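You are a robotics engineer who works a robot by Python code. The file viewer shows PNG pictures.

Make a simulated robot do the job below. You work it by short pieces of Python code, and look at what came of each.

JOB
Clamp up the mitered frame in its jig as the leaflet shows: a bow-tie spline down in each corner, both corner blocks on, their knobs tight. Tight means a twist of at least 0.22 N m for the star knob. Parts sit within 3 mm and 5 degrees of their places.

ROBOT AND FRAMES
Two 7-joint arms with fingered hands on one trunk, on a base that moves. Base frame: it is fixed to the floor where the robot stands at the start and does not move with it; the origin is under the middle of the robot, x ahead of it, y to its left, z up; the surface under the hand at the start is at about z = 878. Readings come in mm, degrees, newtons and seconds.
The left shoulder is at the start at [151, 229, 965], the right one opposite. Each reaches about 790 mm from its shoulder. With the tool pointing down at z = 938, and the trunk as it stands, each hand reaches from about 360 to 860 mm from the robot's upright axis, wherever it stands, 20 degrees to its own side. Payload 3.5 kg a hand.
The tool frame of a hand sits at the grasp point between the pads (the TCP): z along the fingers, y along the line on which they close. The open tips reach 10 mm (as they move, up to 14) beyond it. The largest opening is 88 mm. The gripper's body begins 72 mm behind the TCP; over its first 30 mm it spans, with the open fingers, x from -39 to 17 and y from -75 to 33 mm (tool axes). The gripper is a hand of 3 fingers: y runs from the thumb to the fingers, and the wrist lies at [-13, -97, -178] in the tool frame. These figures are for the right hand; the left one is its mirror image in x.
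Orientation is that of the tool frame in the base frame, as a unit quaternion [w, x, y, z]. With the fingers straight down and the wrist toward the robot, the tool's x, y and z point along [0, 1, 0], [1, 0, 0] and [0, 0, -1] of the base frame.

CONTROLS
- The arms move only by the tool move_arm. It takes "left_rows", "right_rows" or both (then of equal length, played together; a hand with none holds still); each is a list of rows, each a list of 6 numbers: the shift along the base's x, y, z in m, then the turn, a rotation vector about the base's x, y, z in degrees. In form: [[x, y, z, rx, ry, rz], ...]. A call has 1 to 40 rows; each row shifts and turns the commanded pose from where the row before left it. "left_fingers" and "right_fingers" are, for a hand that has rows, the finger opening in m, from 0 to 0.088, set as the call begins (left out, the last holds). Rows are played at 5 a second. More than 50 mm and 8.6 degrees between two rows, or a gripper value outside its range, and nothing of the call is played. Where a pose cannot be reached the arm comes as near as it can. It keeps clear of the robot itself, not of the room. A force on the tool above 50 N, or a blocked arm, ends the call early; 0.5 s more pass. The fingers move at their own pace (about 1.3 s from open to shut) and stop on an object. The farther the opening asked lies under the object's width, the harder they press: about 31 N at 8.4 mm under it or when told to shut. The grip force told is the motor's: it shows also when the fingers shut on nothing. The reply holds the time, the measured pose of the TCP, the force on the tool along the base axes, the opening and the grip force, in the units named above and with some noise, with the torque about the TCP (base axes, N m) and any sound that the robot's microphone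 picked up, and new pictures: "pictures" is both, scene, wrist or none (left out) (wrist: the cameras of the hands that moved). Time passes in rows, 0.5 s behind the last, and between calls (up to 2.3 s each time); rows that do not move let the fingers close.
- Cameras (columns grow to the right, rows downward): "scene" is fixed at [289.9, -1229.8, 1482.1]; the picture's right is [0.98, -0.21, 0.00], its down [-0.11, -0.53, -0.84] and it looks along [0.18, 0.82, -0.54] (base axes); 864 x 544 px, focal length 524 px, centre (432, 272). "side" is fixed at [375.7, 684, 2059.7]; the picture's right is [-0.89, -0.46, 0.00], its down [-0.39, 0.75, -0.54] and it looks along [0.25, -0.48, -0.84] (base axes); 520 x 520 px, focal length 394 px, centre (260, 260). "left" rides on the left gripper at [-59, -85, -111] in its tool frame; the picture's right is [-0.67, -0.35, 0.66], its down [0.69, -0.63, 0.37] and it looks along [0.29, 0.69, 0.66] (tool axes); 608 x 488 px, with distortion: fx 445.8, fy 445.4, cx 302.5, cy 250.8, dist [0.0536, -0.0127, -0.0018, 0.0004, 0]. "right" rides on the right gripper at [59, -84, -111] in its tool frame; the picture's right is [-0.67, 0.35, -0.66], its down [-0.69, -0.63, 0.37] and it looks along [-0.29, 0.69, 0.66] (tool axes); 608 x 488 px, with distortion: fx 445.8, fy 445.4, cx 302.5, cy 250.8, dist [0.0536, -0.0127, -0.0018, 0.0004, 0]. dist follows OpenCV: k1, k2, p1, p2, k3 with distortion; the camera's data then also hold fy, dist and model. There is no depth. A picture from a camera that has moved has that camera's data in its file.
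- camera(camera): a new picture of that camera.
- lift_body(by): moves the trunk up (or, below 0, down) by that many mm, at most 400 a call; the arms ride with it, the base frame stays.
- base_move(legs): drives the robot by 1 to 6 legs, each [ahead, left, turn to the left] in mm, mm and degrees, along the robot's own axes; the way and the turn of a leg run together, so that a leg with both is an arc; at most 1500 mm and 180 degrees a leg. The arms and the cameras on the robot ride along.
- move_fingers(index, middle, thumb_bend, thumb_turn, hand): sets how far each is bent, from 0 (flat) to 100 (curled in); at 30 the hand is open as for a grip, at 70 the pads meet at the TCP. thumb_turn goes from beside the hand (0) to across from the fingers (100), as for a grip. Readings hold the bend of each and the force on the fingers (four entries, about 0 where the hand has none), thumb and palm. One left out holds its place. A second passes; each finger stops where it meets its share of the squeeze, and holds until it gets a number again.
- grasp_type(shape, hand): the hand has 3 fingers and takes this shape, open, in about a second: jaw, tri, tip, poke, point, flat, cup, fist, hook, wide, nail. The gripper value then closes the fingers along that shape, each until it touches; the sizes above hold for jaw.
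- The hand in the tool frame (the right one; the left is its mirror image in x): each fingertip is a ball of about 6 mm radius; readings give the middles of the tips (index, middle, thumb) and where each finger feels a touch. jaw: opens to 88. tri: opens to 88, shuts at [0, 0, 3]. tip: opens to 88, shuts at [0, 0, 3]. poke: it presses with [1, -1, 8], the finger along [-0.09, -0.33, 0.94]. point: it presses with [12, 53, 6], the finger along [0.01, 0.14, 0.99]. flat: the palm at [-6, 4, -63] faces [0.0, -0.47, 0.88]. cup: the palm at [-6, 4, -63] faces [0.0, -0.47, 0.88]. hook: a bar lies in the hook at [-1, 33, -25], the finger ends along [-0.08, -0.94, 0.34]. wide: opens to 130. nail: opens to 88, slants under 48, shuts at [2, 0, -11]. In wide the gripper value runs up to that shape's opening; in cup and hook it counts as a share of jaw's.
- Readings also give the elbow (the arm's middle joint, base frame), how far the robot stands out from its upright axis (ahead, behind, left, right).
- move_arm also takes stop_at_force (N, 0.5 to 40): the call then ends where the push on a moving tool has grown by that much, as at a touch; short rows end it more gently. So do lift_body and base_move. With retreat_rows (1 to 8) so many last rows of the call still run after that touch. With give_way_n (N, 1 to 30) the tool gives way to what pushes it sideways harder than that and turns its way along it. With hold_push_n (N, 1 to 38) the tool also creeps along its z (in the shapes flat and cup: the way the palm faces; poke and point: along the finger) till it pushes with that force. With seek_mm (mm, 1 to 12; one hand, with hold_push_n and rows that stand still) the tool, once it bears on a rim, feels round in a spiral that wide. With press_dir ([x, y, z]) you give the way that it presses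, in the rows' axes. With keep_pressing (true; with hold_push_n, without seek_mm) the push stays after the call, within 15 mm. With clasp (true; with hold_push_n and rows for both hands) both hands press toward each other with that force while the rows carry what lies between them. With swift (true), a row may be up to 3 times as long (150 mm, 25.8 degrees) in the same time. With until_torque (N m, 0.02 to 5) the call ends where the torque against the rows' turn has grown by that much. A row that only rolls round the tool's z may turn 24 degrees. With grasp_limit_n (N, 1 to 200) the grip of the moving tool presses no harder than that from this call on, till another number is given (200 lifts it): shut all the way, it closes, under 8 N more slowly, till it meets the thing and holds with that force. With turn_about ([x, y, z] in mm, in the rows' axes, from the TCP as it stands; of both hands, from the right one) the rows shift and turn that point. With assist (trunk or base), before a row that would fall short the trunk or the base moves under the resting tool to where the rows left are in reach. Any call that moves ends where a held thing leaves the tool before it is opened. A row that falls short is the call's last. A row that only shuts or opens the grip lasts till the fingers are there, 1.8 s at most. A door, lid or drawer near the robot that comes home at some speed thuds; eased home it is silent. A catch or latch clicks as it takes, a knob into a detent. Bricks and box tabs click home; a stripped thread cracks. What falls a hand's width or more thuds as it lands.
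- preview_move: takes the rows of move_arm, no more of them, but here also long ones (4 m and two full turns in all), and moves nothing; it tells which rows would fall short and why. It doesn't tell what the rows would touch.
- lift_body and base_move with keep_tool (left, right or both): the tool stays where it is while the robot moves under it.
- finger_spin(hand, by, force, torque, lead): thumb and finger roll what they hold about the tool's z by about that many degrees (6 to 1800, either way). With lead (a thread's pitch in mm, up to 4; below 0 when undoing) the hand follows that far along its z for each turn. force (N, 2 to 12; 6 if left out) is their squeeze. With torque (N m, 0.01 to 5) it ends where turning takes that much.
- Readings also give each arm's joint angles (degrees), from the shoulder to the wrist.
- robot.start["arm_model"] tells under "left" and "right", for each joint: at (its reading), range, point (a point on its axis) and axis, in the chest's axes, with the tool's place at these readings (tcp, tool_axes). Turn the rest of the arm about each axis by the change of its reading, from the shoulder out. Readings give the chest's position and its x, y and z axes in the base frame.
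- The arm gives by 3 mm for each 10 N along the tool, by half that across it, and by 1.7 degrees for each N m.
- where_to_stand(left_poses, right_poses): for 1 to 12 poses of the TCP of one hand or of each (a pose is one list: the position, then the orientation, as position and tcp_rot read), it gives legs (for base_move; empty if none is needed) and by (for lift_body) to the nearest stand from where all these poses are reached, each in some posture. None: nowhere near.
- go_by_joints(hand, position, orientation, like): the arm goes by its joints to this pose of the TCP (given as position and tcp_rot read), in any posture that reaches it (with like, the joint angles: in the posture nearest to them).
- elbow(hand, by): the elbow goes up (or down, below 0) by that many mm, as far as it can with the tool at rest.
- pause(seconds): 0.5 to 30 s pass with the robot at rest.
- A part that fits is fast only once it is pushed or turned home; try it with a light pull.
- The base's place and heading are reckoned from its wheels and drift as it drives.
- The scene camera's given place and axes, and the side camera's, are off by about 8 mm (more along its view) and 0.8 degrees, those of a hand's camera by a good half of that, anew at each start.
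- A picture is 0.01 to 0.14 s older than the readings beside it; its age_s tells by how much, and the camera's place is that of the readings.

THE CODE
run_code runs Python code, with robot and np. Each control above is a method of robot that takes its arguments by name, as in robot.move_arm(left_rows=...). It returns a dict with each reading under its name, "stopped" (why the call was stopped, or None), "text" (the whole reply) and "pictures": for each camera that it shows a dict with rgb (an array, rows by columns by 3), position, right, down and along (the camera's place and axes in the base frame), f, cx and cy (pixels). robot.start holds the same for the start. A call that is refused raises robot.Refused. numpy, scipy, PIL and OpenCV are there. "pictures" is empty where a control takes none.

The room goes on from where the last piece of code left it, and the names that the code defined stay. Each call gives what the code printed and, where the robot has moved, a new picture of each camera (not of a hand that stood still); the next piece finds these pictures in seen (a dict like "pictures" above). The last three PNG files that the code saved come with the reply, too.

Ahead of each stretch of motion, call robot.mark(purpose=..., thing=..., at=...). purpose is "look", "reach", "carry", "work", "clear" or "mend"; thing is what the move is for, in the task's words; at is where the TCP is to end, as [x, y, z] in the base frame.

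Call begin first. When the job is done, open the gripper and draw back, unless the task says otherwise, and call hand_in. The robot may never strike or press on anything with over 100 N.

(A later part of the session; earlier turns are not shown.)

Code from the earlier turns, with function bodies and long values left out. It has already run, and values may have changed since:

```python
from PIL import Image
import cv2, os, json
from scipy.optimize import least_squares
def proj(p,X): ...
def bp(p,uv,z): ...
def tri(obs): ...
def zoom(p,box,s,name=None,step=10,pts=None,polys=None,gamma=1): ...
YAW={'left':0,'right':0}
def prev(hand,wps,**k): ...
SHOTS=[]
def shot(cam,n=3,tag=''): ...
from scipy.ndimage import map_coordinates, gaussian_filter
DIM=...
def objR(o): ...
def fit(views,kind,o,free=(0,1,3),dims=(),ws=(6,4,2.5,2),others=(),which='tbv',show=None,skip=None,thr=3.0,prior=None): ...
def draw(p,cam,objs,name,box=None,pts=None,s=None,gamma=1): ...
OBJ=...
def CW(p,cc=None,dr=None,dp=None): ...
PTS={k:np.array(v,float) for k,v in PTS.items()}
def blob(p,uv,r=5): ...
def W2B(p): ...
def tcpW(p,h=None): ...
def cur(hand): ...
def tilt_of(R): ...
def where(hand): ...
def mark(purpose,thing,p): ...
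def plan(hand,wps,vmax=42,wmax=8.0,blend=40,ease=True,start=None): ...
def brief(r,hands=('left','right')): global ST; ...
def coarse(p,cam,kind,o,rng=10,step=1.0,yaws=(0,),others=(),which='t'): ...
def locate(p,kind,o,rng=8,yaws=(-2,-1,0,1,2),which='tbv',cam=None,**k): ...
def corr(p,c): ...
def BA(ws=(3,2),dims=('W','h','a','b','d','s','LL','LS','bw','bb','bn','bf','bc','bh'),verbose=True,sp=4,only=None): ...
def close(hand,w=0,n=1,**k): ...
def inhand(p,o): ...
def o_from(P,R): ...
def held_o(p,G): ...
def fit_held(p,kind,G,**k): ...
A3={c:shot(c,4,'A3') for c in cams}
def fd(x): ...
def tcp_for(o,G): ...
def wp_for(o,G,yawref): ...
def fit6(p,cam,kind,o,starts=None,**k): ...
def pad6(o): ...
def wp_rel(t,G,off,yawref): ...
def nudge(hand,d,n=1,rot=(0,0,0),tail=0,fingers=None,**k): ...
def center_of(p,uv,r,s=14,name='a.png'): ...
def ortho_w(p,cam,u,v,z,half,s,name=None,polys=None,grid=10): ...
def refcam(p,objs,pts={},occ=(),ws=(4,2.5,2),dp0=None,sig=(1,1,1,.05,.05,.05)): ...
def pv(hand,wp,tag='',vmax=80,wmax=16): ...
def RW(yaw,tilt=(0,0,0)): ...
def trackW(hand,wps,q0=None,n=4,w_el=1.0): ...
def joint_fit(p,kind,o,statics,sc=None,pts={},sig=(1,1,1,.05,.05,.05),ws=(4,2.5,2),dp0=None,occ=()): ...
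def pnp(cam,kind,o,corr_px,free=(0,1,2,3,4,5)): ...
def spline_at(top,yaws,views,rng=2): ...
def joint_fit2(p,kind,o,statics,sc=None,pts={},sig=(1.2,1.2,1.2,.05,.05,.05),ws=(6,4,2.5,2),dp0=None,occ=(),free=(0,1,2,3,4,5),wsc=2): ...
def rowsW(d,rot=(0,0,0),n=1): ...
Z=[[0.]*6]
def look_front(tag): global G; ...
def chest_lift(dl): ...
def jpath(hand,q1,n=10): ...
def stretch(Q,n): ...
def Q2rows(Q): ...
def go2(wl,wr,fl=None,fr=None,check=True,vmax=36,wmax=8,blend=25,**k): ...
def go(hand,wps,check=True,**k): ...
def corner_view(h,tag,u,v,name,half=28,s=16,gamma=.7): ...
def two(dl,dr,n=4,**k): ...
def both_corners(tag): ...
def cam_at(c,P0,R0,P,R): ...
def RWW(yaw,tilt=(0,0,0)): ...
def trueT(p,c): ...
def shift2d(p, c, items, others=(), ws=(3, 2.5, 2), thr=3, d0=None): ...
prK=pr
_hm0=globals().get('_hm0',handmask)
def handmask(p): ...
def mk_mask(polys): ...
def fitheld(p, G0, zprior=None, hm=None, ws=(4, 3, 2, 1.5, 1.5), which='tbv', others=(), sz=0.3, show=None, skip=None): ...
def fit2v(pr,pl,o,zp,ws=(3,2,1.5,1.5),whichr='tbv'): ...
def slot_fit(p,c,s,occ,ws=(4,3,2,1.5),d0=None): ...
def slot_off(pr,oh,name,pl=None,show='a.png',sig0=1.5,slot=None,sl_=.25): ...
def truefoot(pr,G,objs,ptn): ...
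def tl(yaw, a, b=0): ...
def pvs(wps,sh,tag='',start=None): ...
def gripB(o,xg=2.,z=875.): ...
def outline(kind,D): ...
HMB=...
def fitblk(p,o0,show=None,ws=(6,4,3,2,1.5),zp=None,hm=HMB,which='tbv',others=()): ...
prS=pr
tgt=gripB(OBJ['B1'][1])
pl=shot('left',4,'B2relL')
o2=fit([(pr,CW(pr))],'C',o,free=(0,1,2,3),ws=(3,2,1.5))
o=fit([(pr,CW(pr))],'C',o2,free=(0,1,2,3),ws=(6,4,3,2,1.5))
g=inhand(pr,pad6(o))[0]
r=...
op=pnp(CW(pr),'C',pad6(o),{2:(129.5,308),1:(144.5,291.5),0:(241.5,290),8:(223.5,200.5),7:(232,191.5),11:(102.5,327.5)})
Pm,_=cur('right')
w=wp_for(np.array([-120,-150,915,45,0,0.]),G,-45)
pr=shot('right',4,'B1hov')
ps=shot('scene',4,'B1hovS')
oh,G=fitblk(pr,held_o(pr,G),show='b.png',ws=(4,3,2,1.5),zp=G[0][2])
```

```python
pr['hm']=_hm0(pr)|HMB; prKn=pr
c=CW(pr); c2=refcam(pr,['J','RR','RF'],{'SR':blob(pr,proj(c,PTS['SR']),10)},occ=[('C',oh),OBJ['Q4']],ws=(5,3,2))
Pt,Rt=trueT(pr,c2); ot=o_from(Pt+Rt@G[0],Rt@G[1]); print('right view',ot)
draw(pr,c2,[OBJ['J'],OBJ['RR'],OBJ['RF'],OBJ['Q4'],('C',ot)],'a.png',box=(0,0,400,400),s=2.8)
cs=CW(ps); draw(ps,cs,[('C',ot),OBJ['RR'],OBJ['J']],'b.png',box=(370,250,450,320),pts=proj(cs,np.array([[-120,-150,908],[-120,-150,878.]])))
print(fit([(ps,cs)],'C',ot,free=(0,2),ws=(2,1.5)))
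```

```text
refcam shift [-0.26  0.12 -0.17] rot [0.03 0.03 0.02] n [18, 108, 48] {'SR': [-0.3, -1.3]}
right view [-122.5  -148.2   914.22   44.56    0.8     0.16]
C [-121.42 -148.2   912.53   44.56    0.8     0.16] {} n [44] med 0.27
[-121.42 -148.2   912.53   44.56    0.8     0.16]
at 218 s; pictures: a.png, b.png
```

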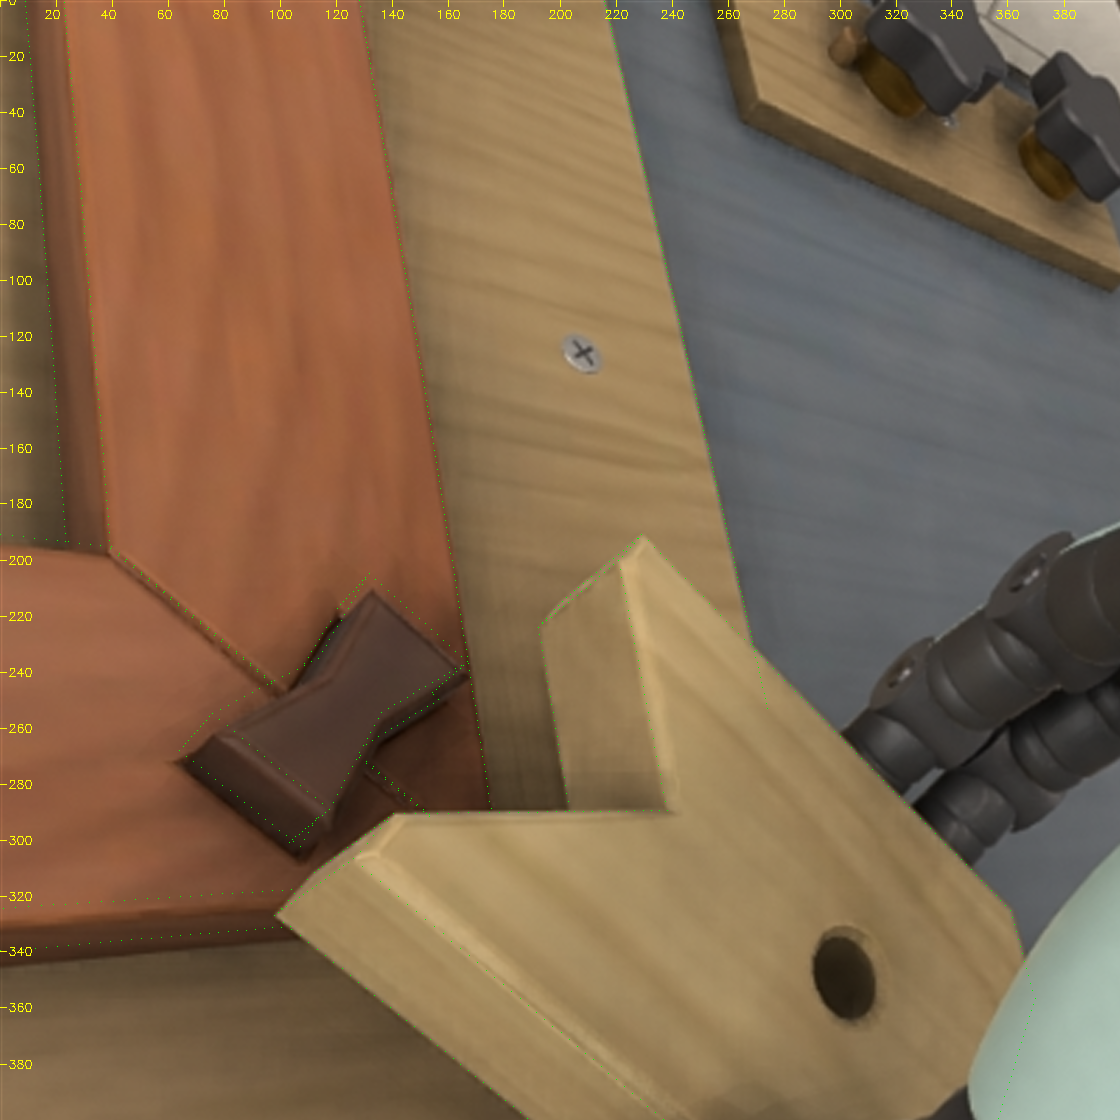

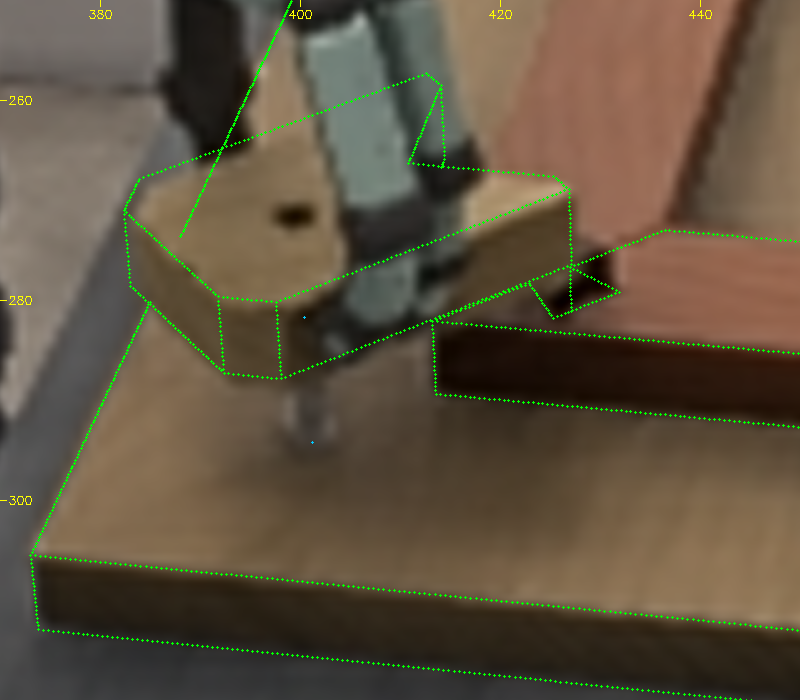

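```python
pr['hm']=HMB
c2=refcam(pr,['J','RR','RF','Q4'],{'SR':blob(pr,proj(c,PTS['SR']),10)},occ=[('C',oh)],ws=(10,7,5,3,2),sig=(2,2,2,.1,.1,.1))
Pt,Rt=trueT(pr,c2); ot=o_from(Pt+Rt@G[0],Rt@G[1]); print('right view',ot)
draw(pr,c2,[OBJ['J'],OBJ['RR'],OBJ['RF'],OBJ['Q4'],('C',ot)],'a.png',box=(0,0,400,400),s=2.8)
print(fit([(pr,c2)],'L',OBJ['RF'][1],free=(0,),others=[OBJ['RR'],OBJ['Q4'],('C',ot)],which='t'), fit([(pr,c2)],'S',OBJ['RR'][1],free=(1,3),others=[OBJ['RF'],OBJ['Q4'],('C',ot)],which='t'))
```

```text
refcam shift [ 1.2  -0.58  0.39] rot [ 0.05 -0.12 -0.12] n [18, 110, 63, 99] {'SR': [-0.1, 1.5]}
right view [-121.11 -148.91  914.77   44.7     0.78    0.3 ]
L [-79.44   0.3  878.   180.  ] {} n [63] med 0.19
S [   0.7  -109.8   878.    -89.94] {} n [102] med 0.32
[-79.44   0.3  878.   180.  ] [   0.7  -109.8   878.    -89.94]
at 218 s; pictures: a.png
```

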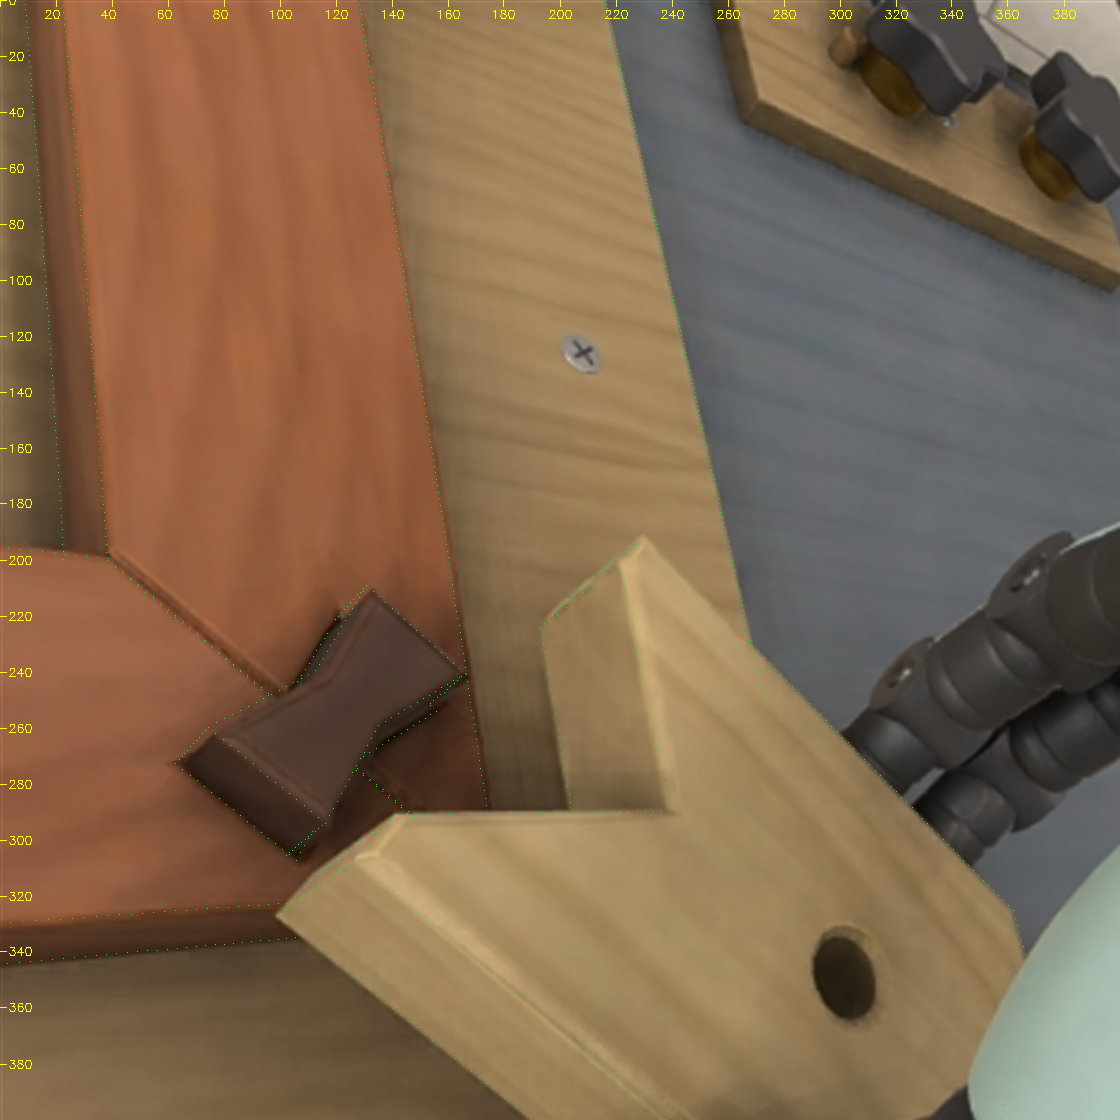

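```python
rows=rowsW((1.4,-1.1,-2.5),(-.6,-.2,.3),n=2)+rowsW((0,0,-7.5),n=5)+rowsW((0,0,-5),n=2)+rowsW((0,0,-6),n=4)+rowsW((0,0,-11),n=4)+rowsW((0,0,-3.2),n=2)
print(robot.preview_move(right_rows=rows)['text'][:200])
r=robot.move_arm(right_rows=rows,stop_at_force=5); brief(r,('right',))
pr=shot('right',4,'B1on'); ps=shot('scene',4,'B1onS')
oh,G1=fitblk(pr,held_o(pr,G),ws=(5,3,2,1.5),zp=12.9)
c=CW(pr); c2=refcam(pr,['J','RR','RF','Q4'],{'SR':blob(pr,proj(c,PTS['SR']),10)},occ=[('C',oh)],ws=(8,5,3,2),sig=(2,2,2,.1,.1,.1))
Pt,Rt=trueT(pr,c2); print('right view',o_from(Pt+Rt@G1[0],Rt@G1[1]))
zoom(pr,(80,150,400,450),3.3,'a.png',step=20)
```

```text
every row is in reach
right fingertips at the last pose, as now bent (base frame): [[410.0, -413.0, 889.0], [397.0, -419.0, 889.0], [382.0, -361.0, 889.0]]
t 222.2 stopped: stopped in row 19 (right hand): the force on the tool changed by as much as was asked; the commanded pose now lies on the row's line, as far along as the tool got
  right W [-117.22 -150.41  892.96] yaw -43.97 tilt [ 0.1  -0.38] (read [-116.  -151.4  894.8] ) F [-0.4 -0.2  2.2] M [-0.   -0.02  0.01] w 44.4 g 14.1 
     q [1.8, 13.5, -38.7, 127.9, 30.0, -146.8, 131.4] el [-385. -281.  964.] ff [8.4, 5.0, 0.1, 0.0, 13.8, 0.1] tips [[5.7, 27.5, 3.5], [-8.9, 28.1, 4.3], [0.9, -30.9, 1.8]]
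  >> ["right joints allow a turn about the tool's z of: [30.0, -120.0]", "stopped in row 19 (right hand): the force on the tool changed by as much as was asked; the commanded pose now lies on the row's line, as far along as the tool got"]
block [-120.59 -150.29  880.04   45.5    -0.41    0.19] G [-2.34 -2.55 12.89] axis in tool [0.76 0.05] n 271 inl 0.86
refcam shift [-0.51  1.25  0.74] rot [ 0.15  0.11 -0.06] n [15, 115, 87, 82] {'SR': [-0.0, -0.2]}
right view [-120.78 -149.34  881.06   45.56   -0.56    0.08]
at 222 s; pictures: scene, right, side, a.png
```

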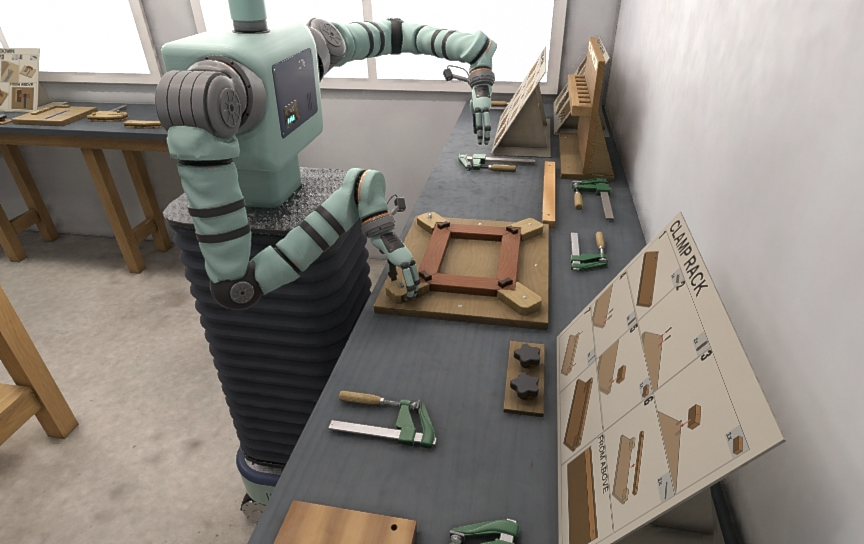

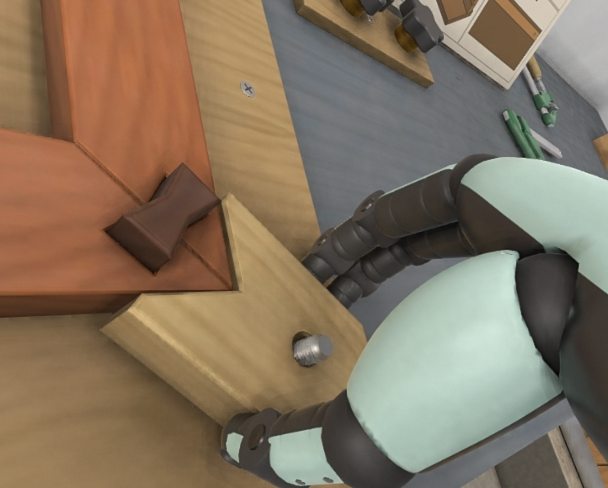

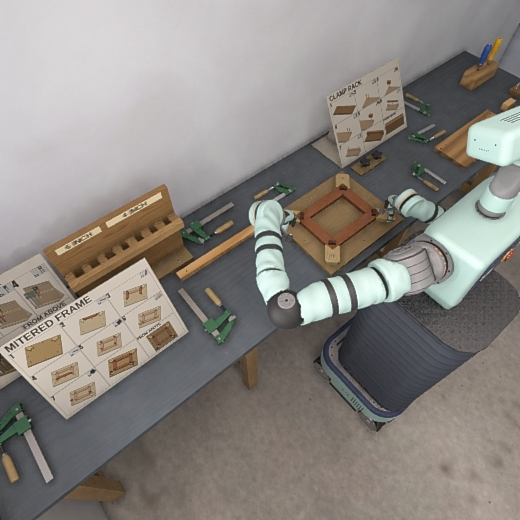

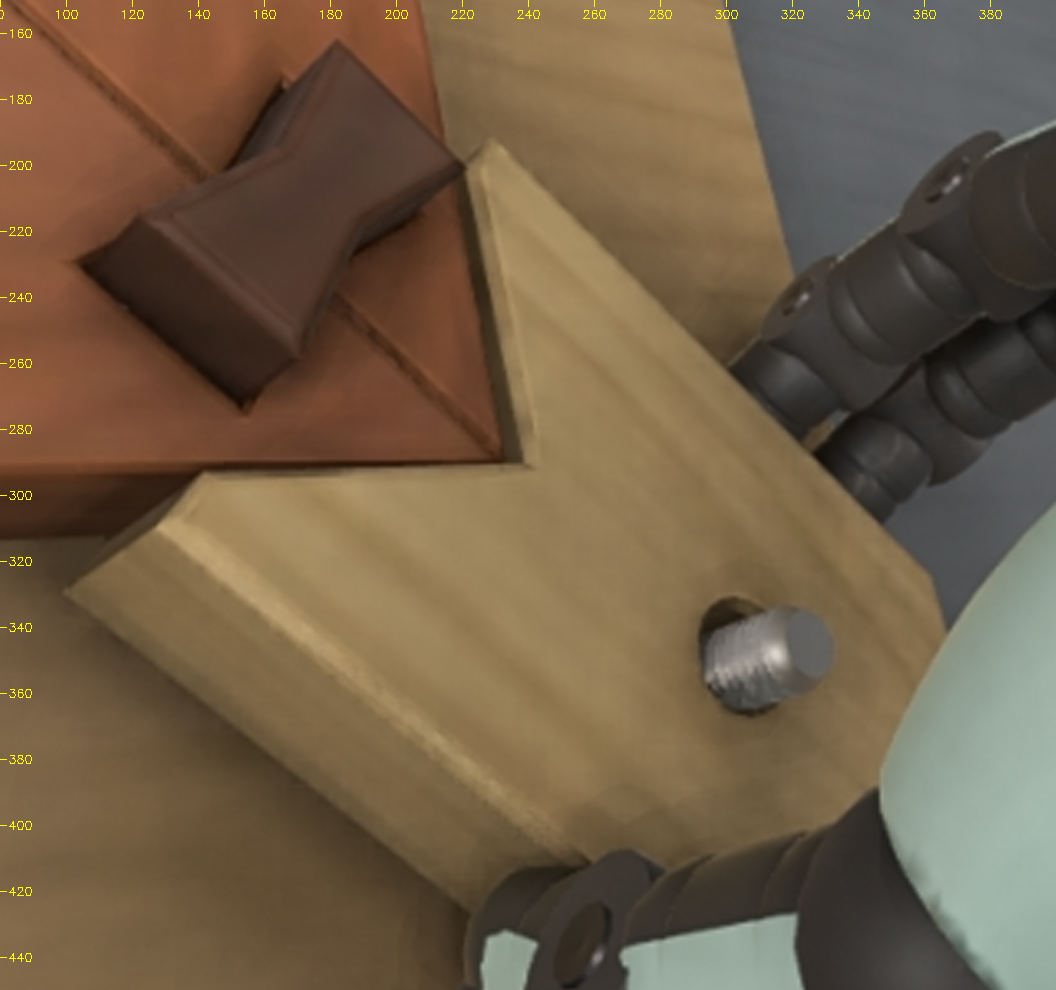

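```python
OBJ['CR']=('C',np.array([-120.2,-150,879.2,45.3]))
ps=shot('scene',10,'knobS'); cs=CW(ps)
zoom(ps,(495,330,555,420),11,'a.png',step=10,gamma=.7)
zoom(prKn,(250,0,420,110),7,'b.png',step=10,gamma=.7)
pA=A3['right']; print({k:v for k,v in pA.items() if k in('cam','stand','tag')})
for p in SHOTS:
    if p['cam']=='right':
        c=CW(p); X=np.array([130,-335,895.]); d=X-c['position']
        if d@c['along']>0:
            uv=proj(c,X)
            if 0<uv[0]<608 and 0<uv[1]<488: print(p['tag'],uv.round(),np.linalg.norm(d).round())
```

```text
{'cam': 'right', 'tag': 'A3', 'stand': 2}
afterL [432. 435.] 550.0
A3 [180. 262.] 375.0
S1pl [179. 261.] 376.0
Rpush [533. 300.] 379.0
Rup [433. 327.] 417.0
P2pre [436. 120.] 295.0
P2held [436. 121.] 295.0
B1hov [369.  23.] 411.0
at 222 s; pictures: a.png, b.png
```

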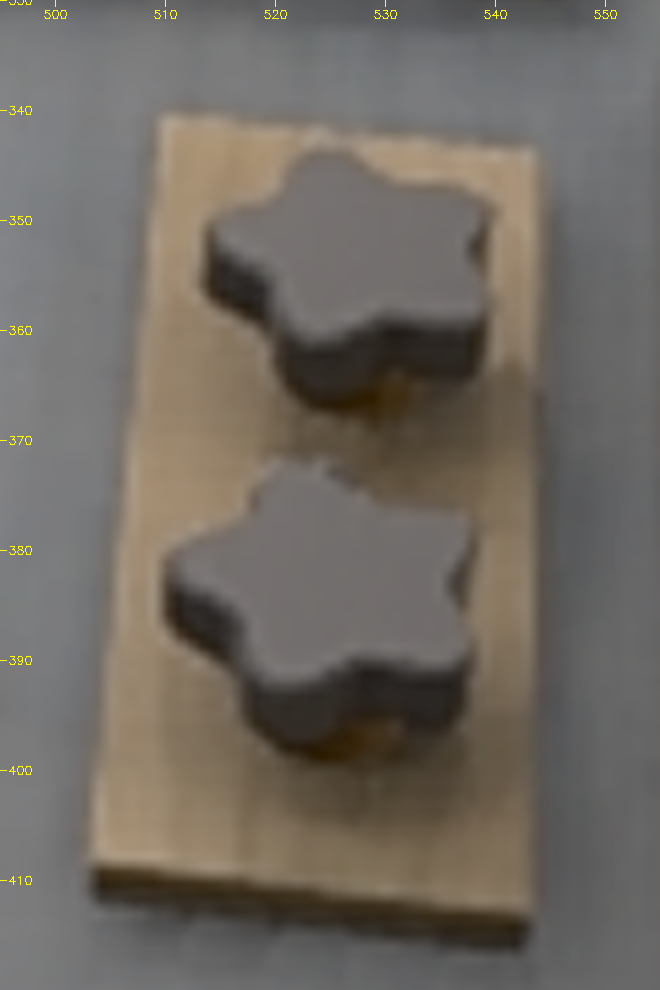

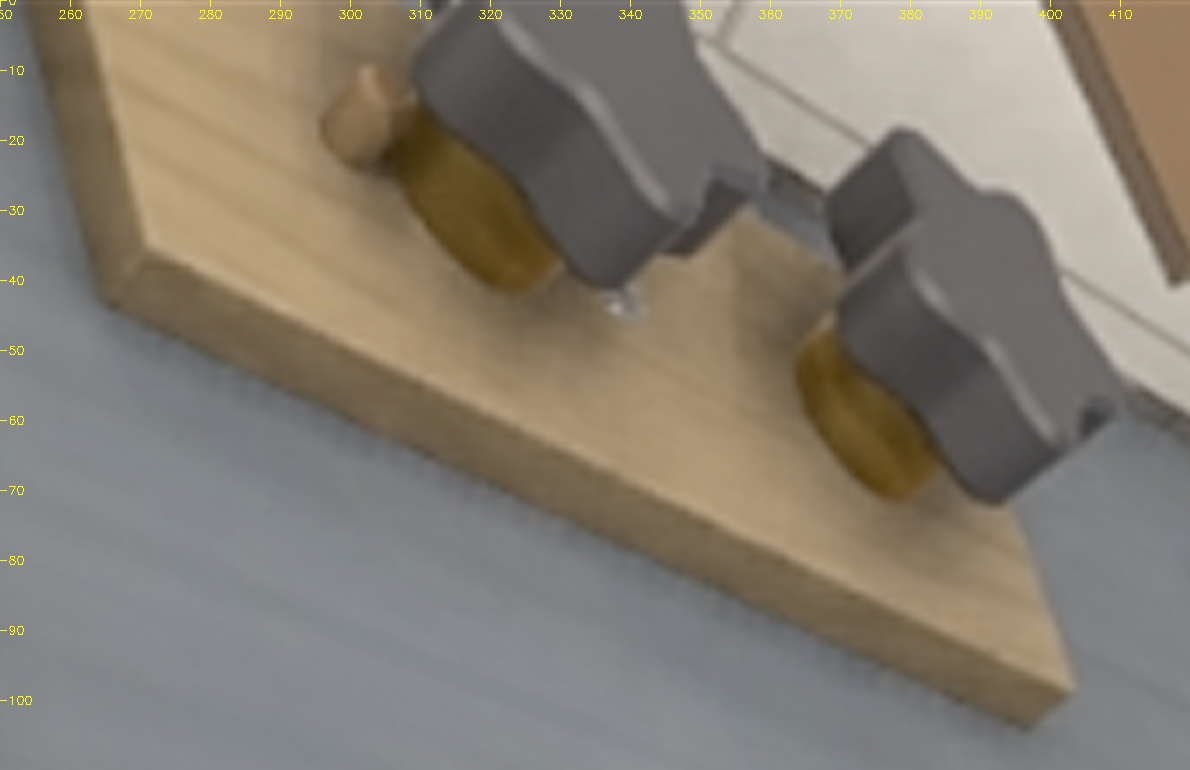

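```python
cK=CW(prK); print(tri([(cs,np.array([528,352.6])),(cK,np.array([398,80.]))]))
DIM.update(kR=19.3,kA=3.2,kh=13.,hR=11.,hh=10.)
_outline1=globals().get('_outline1',outline)
def outline(kind,D):
    if kind=='K':
        t=np.arange(30)*2*np.pi/30; rr=D['kR']+D['kA']*np.cos(5*t); return np.c_[rr*np.cos(t),rr*np.sin(t)],D['kh']
    if kind=='H':
        t=np.arange(16)*2*np.pi/16; return D['hR']*np.c_[np.cos(t),np.sin(t)],D['hh']
    return _outline1(kind,D)
X,_=tri([(cs,np.array([528,352.6])),(cK,np.array([398,80.]))]); zt=X[2]
T=bp(cs,np.array([(524.5,343.3),(539.7,348.5),(538.7,359.5),(523,361.3),(513.7,351)]),zt); m=T.mean(0); print(m,np.linalg.norm(T-m,axis=1),np.degrees(np.arctan2(*(T-m)[:,1::-1].T))%72)
T2=bp(cs,np.array([(522.5,371.5),(538,377),(537.3,390.3),(520.5,392),(510,381.5)]),zt); m2=T2.mean(0); print(m2,np.linalg.norm(T2-m2,axis=1),np.degrees(np.arctan2(*(T2-m2)[:,1::-1].T))%72)
K1=np.r_[m[:2],zt-13.5,np.median(np.degrees(np.arctan2(*(T-m)[:,1::-1].T))%72)]; K2=np.r_[m2[:2],zt-13.5,np.median(np.degrees(np.arctan2(*(T2-m2)[:,1::-1].T))%72)]
hub=lambda k: ('H',np.r_[k[:2],k[2]-DIM['hh'],0])
draw(prK,cK,[('K',K1),('K',K2),hub(K1),hub(K2)],'a.png',box=(330,35,490,195),gamma=.7)
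draw(ps,cs,[('K',K1),('K',K2),hub(K1),hub(K2)],'b.png',box=(495,330,555,420),gamma=.7)
```

```text
(array([ 132.33, -300.59,  893.59]), [[0.1, -0.1], [-0.1, 0.4]])
[ 132.06 -300.9   893.59] [23.53 23.23 22.6  23.43 23.25] [33.87 35.31 33.93 36.47 35.47]
[ 131.   -370.15  893.59] [23.84 23.66 22.79 22.78 23.92] [32.03 38.63 34.05 36.48 41.2 ]
at 222 s; pictures: a.png, b.png
```

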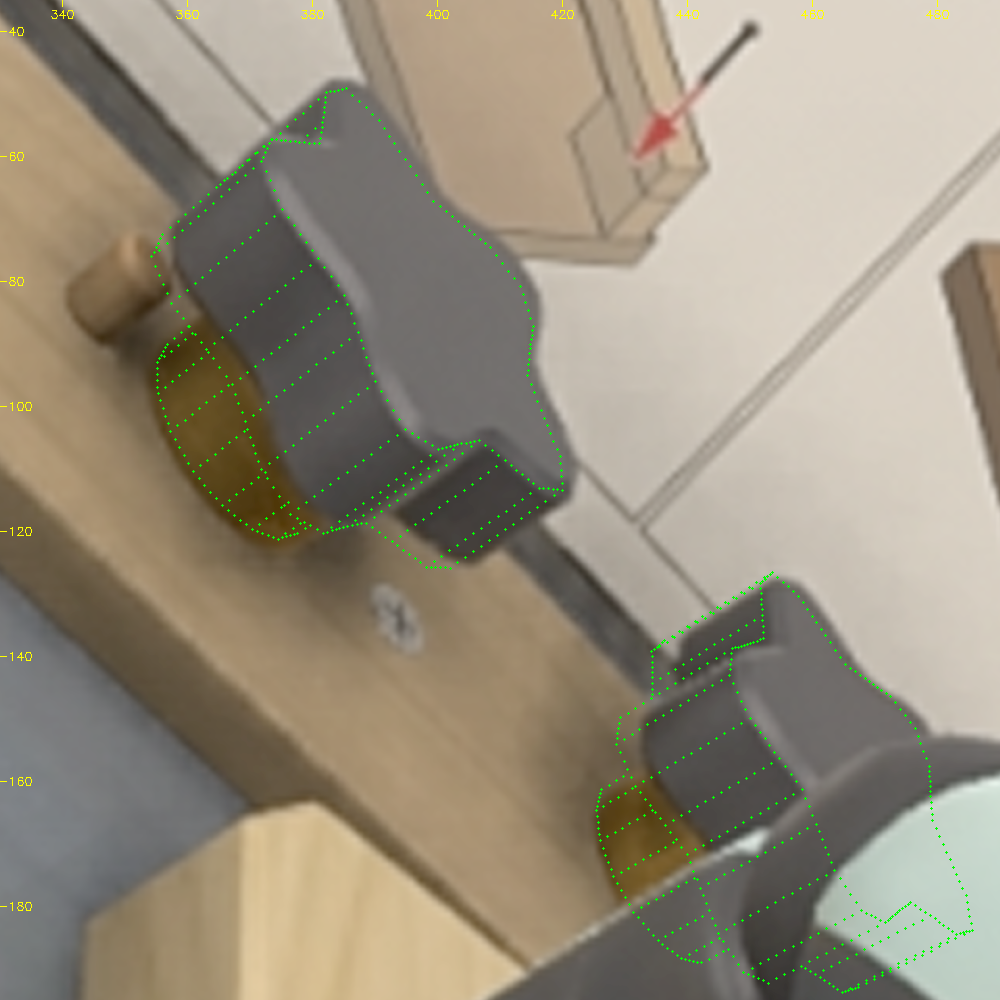

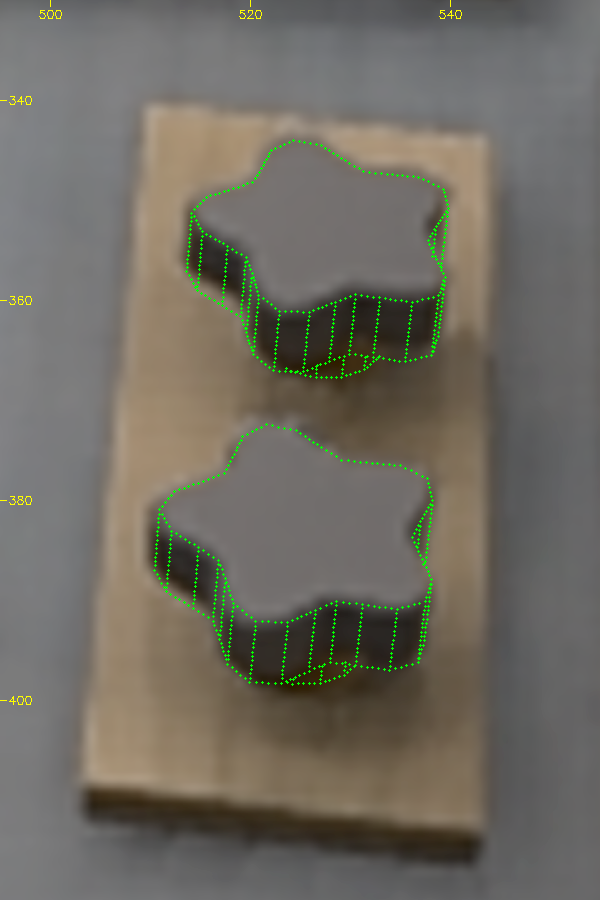

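```python
DIM.update(kR=19.8,kA=3.2,kh=11.,hR=11.,hh=12.3)
K1[2]=K2[2]=882.3; K1[3]=K2[3]=35.
pd=shot('side',4,'knobD'); cd=CW(pd)
print('bottom',bp(cs,np.array([(557,335),(557,540)]),860),'top',tri([(cs,np.array([681,213.])),(cd,np.array([326.5,95.]))]))
Pm,Rm=cur('right'); YAW['right']=-44
base=[(Pm+[0,0,50],-44),(np.r_[K1[:2],945],35),(np.r_[K1[:2],891],35),(np.r_[K1[:2],960],35)]
for y0 in (110,130,150,170):
    pv('right',base+[((-120,150,960),y0),((-120,150,930),y0),((-120,150,925),y0-144),((-120,150,920),y0)],'L %d'%y0,vmax=90,wmax=20)
for y0 in (110,130,150,170):
    pv('right',base+[((-120,-150,960),y0),((-120,-150,930),y0),((-120,-150,925),y0-144),((-120,-150,920),y0)],'R %d'%y0,vmax=90,wmax=20)
q=trackW('right',[((132,-301,945),35),((-120,150,950),140)]+[((-120,150,925),y) for y in (140,104,68,32,-4)],q0=[50,50,-45,80,90,-70,0],n=6)
q=trackW('right',[((132,-301,945),35),((-120,-150,950),140)]+[((-120,-150,925),y) for y in (140,104,68,32,-4)],q0=[50,50,-45,80,90,-70,0],n=6)
```

```text
bottom [[ 183.66 -205.94  860.  ]
 [ 179.44 -595.96  860.  ]] top (array([ 332.88, -225.64, 1126.91]), [[0.1, -0.1], [0.0, 0.0]])
L 110 23 every row is in reach
L 130 23 every row is in reach
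L 150 23 every row is in reach
L 170 24 every row is in reach
R 110 21 every row is in reach
R 130 22 every row is in reach
R 150 22 every row is in reach
R 170 23 every row is in reach
    [-120.  150.  950.  140.    0.    0.    0.] [ 76.  10. -79.  77. 129. -76. -47.] worst 0.0 j5max 129 el [-108. -180. 1177.]
    [-120.  150.  925.  140.    0.    0.    0.] [ 61.   4. -64.  74. 116. -93. -41.] worst 0.0 j5max 124 el [-142. -173. 1108.]
    [-120.  150.  925.  104.    0.    0.    0.] [ 58.  14. -69.  92.  89. -70.  -4.] worst 0.0 j5max 112 el [-143. -225. 1100.]
    [-120.  150.  925.   68.    0.    0.    0.] [ 53.  14. -71. 104.  58. -77.  48.] worst 0.0 j5max 83 el [-159. -232. 1078.]
    [-120.  150.  925.   32.    0.    0.    0.] [  52.    7.  -75.  105.   48. -104.   99.] worst 0.0 j5max 54 el [-169. -197. 1067.]
    [-120.  150.  925.   -4.    0.    0.    0.] [  45.   -7.  -71.   95.   55. -140.  141.] worst 0.0 j5max 55 el [-211. -137. 1041.]
    [-120. -150.  950.  140.    0.    0.    0.] [  41.   53.  -50.  110.  134. -105.  -50.] worst 0.0 j5max 134 el [-222. -430. 1131.]
    [-120. -150.  925.  140.    0.    0.    0.] [ 44.  54. -57. 108. 131. -98. -57.] worst 0.0 j5max 133 el [-217. -430. 1139.]
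    [-120. -150.  925.  104.    0.    0.    0.] [ 28.  58. -43. 118. 112. -79. -33.] worst 0.0 j5max 128 el [-278. -459. 1118.]
    [-120. -150.  925.   68.    0.    0.    0.] [ 10.  52. -28. 129.  83. -77.   3.] worst 0.0 j5max 107 el [-348. -451. 1068.]
    [-120. -150.  925.   32.    0.    0.    0.] [  5.  48. -32. 138.  52. -85.  50.] worst 0.0 j5max 78 el [-372. -436. 1046.]
    [-120. -150.  925.   -4.    0.    0.    0.] [  16.   45.  -49.  141.   44. -118.  110.] worst 0.0 j5max 48 el [-324. -418. 1043.]
at 222 s; pictures: scene, side
```

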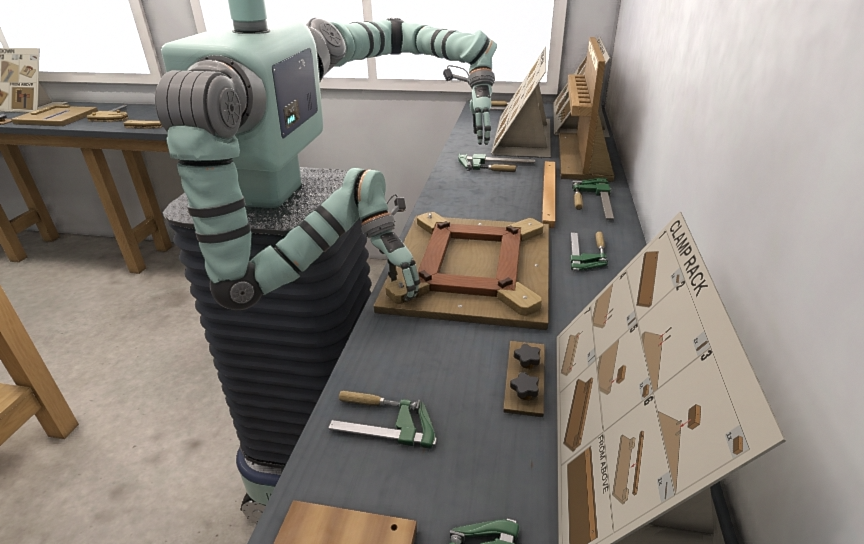

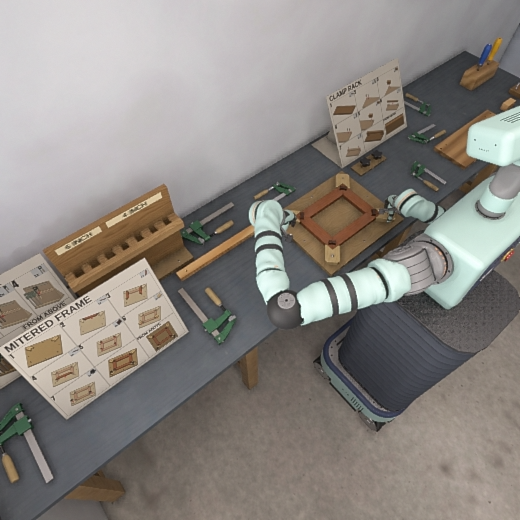

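```python
mark('clear','corner block',(-117,-150,945))
r=robot.move_arm(right_rows=Z+rowsW((0,0,4),n=1),right_fingers=.064); brief(r,('right',))
Pm,_=cur('right'); YAW['right']=-44
tgt=np.r_[K1[:2]+1.5*np.array([np.cos(np.radians(35)),np.sin(np.radians(35))]),891.5]; mark('reach','star knob',tgt)
go('right',[(Pm+[0,0,48],-44),(tgt+[0,0,54],35),(tgt+[0,0,28],35)],vmax=36,blend=22)
pr=shot('right',4,'K1hover')
draw(pr,CW(pr),[('K',K1),hub(K1)],'a.png',gamma=.6)
```

```text
t 224.4 stopped: None
  right W [-115.24 -150.49  897.7 ] yaw -44.04 tilt [ 0.15 -0.47] (read [-114.9 -150.7  896.7] ) F [0.6 0.7 0.3] M [ 0.   -0.01  0.02] w 63.7 g 0.1 
     q [1.7, 13.0, -38.3, 128.4, 30.0, -147.3, 131.0] el [-384. -281.  963.] ff [0.0, 0.0, 0.0, 0.0, 0.1, 0.1] tips [[5.4, 38.6, 3.7], [-9.0, 37.5, 2.9], [0.3, -39.4, 2.4]]
  >> ["right joints allow a turn about the tool's z of: [30.0, -120.0]"]
t 227.6 stopped: None
  right W [ 132.42 -300.61  918.28] yaw 34.91 tilt [ 0.05 -0.03] (read [ 131.9 -299.7  919.7] ) F [ 0.6 -0.2 -0.4] M [ 0.01 -0.01 -0.01] w 63.7 g 0.1 
     q [35.3, 48.1, -25.9, 75.3, 87.5, -67.0, -4.6] el [-225. -423. 1106.] ff [0.0, 0.1, 0.0, 0.1, 0.0, 0.0] tips [[5.4, 38.6, 3.7], [-9.0, 37.5, 2.9], [0.3, -39.4, 2.4]]
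  >> ["right joints allow a turn about the tool's z of: [160.0, -50.0]"]
at 228 s; pictures: scene, right, side, a.png
```

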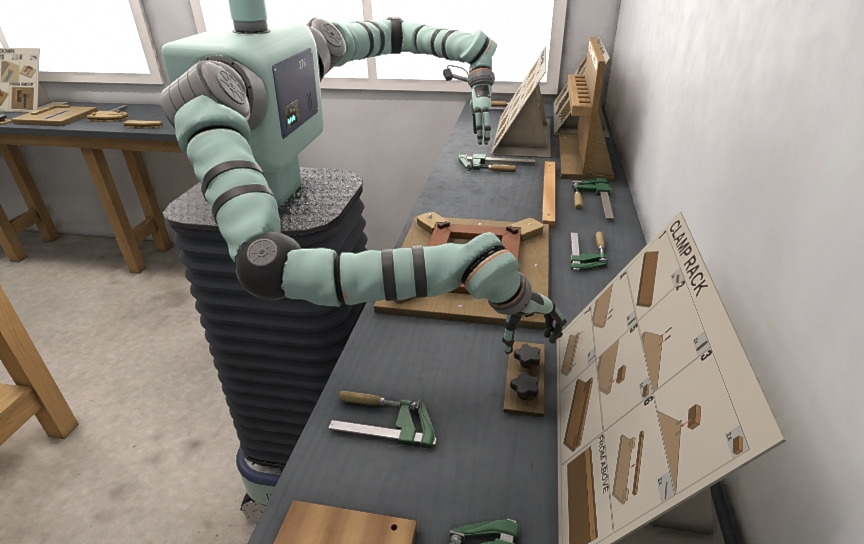

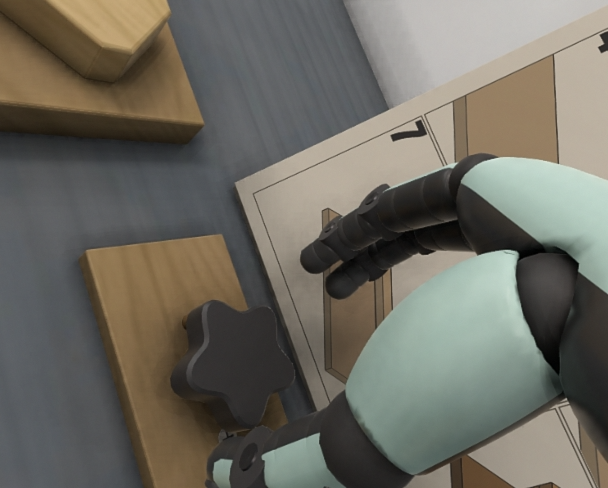

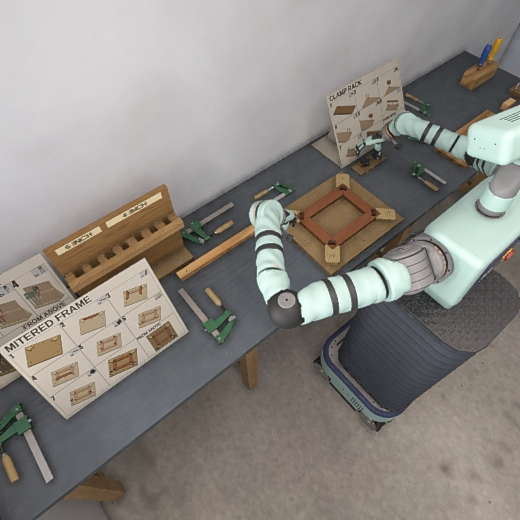

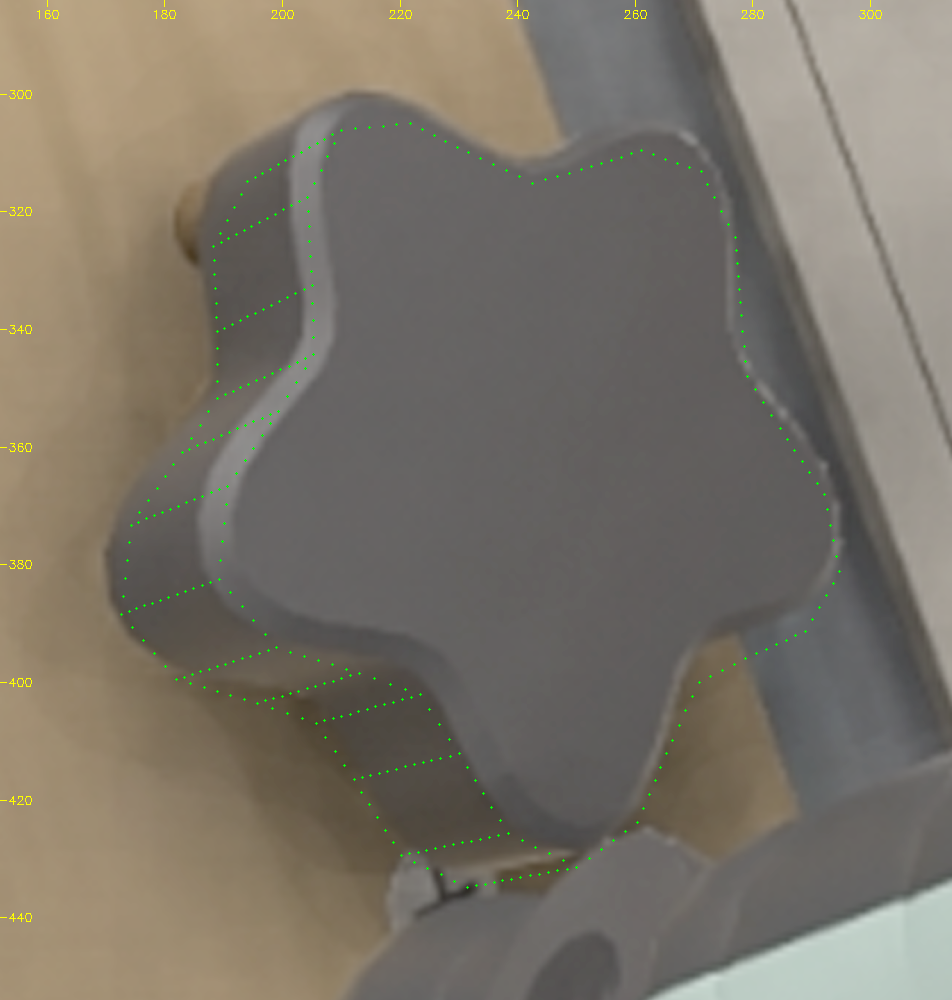

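```python
DIM.update(kB=0.)
def kcurve(o,t,zrel,D):
    rr=D['kR']+D['kA']*np.cos(5*t)+D['kB']*np.cos(10*t)
    return np.c_[rr*np.cos(t),rr*np.sin(t),zrel*np.ones_like(t)]@objR(o).T+np.array(o[:3])
def ksil(c,o,D,n=200):
    # outline samples that lie on the knob's silhouette
    t=np.arange(n)*2*np.pi/n; out=[]
    top=proj(c,kcurve(o,t,D['kh'],D)); bot=proj(c,kcurve(o,t,0,D)); S=4; mn=np.r_[top,bot].min(0)-6
    sz=((np.r_[top,bot].max(0)+6-mn)*S).astype(int); m=np.zeros((sz[1],sz[0]),np.uint8)
    for a in np.linspace(0,1,25): cv2.fillPoly(m,[np.round(((top*a+bot*(1-a))-mn)*S).astype(np.int32)],1)
    for lev,uv in((1,top),(0,bot)):
        tg=np.roll(uv,-1,0)-np.roll(uv,1,0); tg/=np.linalg.norm(tg,axis=1,keepdims=True); nr=np.c_[-tg[:,1],tg[:,0]]
        if ((uv-uv.mean(0))*nr).sum()<0: nr=-nr
        ok=np.ones(n,bool)
        for dd in(.8,2.5):
            q=np.round((uv+dd*nr-mn)*S).astype(int); ok&=m[q[:,1],q[:,0]]==0
        out+=[(lev,t[i],*uv[i],*nr[i]) for i in np.where(ok)[0]]
    return np.array(out)
def fitknob(views,o,free=(0,1,2,3),dims=(),ws=(7,5,3,2),show=None,prior=None,thr=3):
    o=pad6(o).copy(); free=list(free); D=dict(DIM); oi=o.copy()
    for w in ws:
        es=[]
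        for p,c in views:
            if 'lin' not in p: p['lin']=gaussian_filter(p['rgb'].astype(np.float32),(0.6,0.6,0))
            hm=p.get('hm'); rows=[]; H,W=p['rgb'].shape[:2]
            for lev,t,u,v,nx,ny in ksil(c,o,D):
                if not(w+2<u<W-w-3 and w+2<v<H-w-3) or (hm is not None and hm[int(v),int(u)]): continue
                ss=np.arange(-w-1,w+1.01,.25); Pp=np.array([u,v])+ss[:,None,None]*np.array([nx,ny])+np.array([-1,0,1])[None,:,None]*np.array([-ny,nx])
                pf=np.stack([map_coordinates(p['lin'][...,k],[Pp[...,1],Pp[...,0]],order=1).mean(1) for k in range(3)],1)
                g=np.linalg.norm(pf[4:]-pf[:-4],axis=1); sg=ss[2:-2]; q=np.argmax(g**.7*np.exp(-(sg/w/1.3)**2))
                if g[q]<thr or q in(0,len(g)-1): continue
                lo,hi=max(0,q-5),min(len(g),q+6); ww=np.maximum(g[lo:hi]-.6*g[q],0); s_=ww@sg[lo:hi]/ww.sum()
                rows.append((lev,t,u+nx*s_,v+ny*s_,nx,ny))
            es.append(np.array(rows).reshape(-1,6))
        def f(x):
            oo=o.copy(); oo[free]=x[:len(free)]; DD={**D,**dict(zip(dims,x[len(free):]))}
            r=[((proj(c,kcurve(oo,e[:,1],e[:,0]*DD['kh'],DD))-e[:,2:4])*e[:,4:6]).sum(1) for (p,c),e in zip(views,es) if len(e)]
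            if prior: r.append(np.repeat([(oo[k]-oi[k])/s*.1 for k,s in prior.items()],20))
            return np.concatenate(r)
        sl=least_squares(f,np.r_[o[free],[D[k] for k in dims]],loss='cauchy',f_scale=max(.4,w/5)); o[free]=sl.x[:len(free)]; D.update(zip(dims,map(float,sl.x[len(free):])))
    print('knob',o,{k:round(D[k],2) for k in dims},'n',[len(e) for e in es],'inl %.2f'%np.mean(np.abs(sl.fun)<.7)); fitknob.D=D
    if show:
        ims=[]
        for (p,c),e in zip(views,es):
            t=np.arange(200)*np.pi/100; uv=np.r_[proj(c,kcurve(o,t,D['kh'],D)),ksil(c,o,D)[:,2:4]]; box=(int(uv[:,0].min()-15),int(uv[:,1].min()-15),int(uv[:,0].max()+15),int(uv[:,1].max()+15))
            s=min(700/(box[3]-box[1]),1900/len(views)/(box[2]-box[0])); im=zoom(p,box,s,None,step=20,gamma=.6)
            for q in (uv-box[:2])*s: cv2.circle(im,(int(q[0]),int(q[1])),1,(0,255,0),-1)
            for q in (e[:,2:4]-box[:2])*s: cv2.circle(im,(int(q[0]),int(q[1])),1,(255,60,60),-1)
            ims.append(np.pad(im,((0,705-len(im)),(0,0),(0,0))))
        Image.fromarray(np.hstack(ims)).save(show)
    return o
pr['hm']=mk_mask([[(200,487),(212,428),(262,422),(330,395),(345,370),(607,300),(607,487)]])
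c2=refcam(pr,['J','FR'],{},ws=(6,4,3,2))
o=fitknob([(pr,c2),(prK,CW(prK)),(ps,cs)],K1,dims=('kR','kA','kB','kh'),show='a.png')
o=fitknob([(pr,c2)],o,free=(0,1,3),dims=('kR','kA','kB','kh'),ws=(4,3,2),show='b.png')
Pt,Rt=trueT(pr,c2); print(Pt,Rt.T@(o[:3]-Pt))
```

```text
refcam shift [ 0.9   0.01 -1.74] rot [-0.   -0.   -0.02] n [6, 84] {}
knob [ 131.2  -299.81  882.32   35.66    0.      0.  ] {'kR': 19.14, 'kA': 3.34, 'kB': 0.08, 'kh': 12.4} n [183, 191, 208] inl 0.65
knob [ 131.9  -299.45  882.32   36.28    0.      0.  ] {'kR': 19.83, 'kA': 3.42, 'kB': 0.02, 'kh': 10.98} n [183] inl 0.86
[ 133.31 -300.56  916.53] [ 1.7  -0.55 34.22]
at 228 s; pictures: a.png, b.png
```

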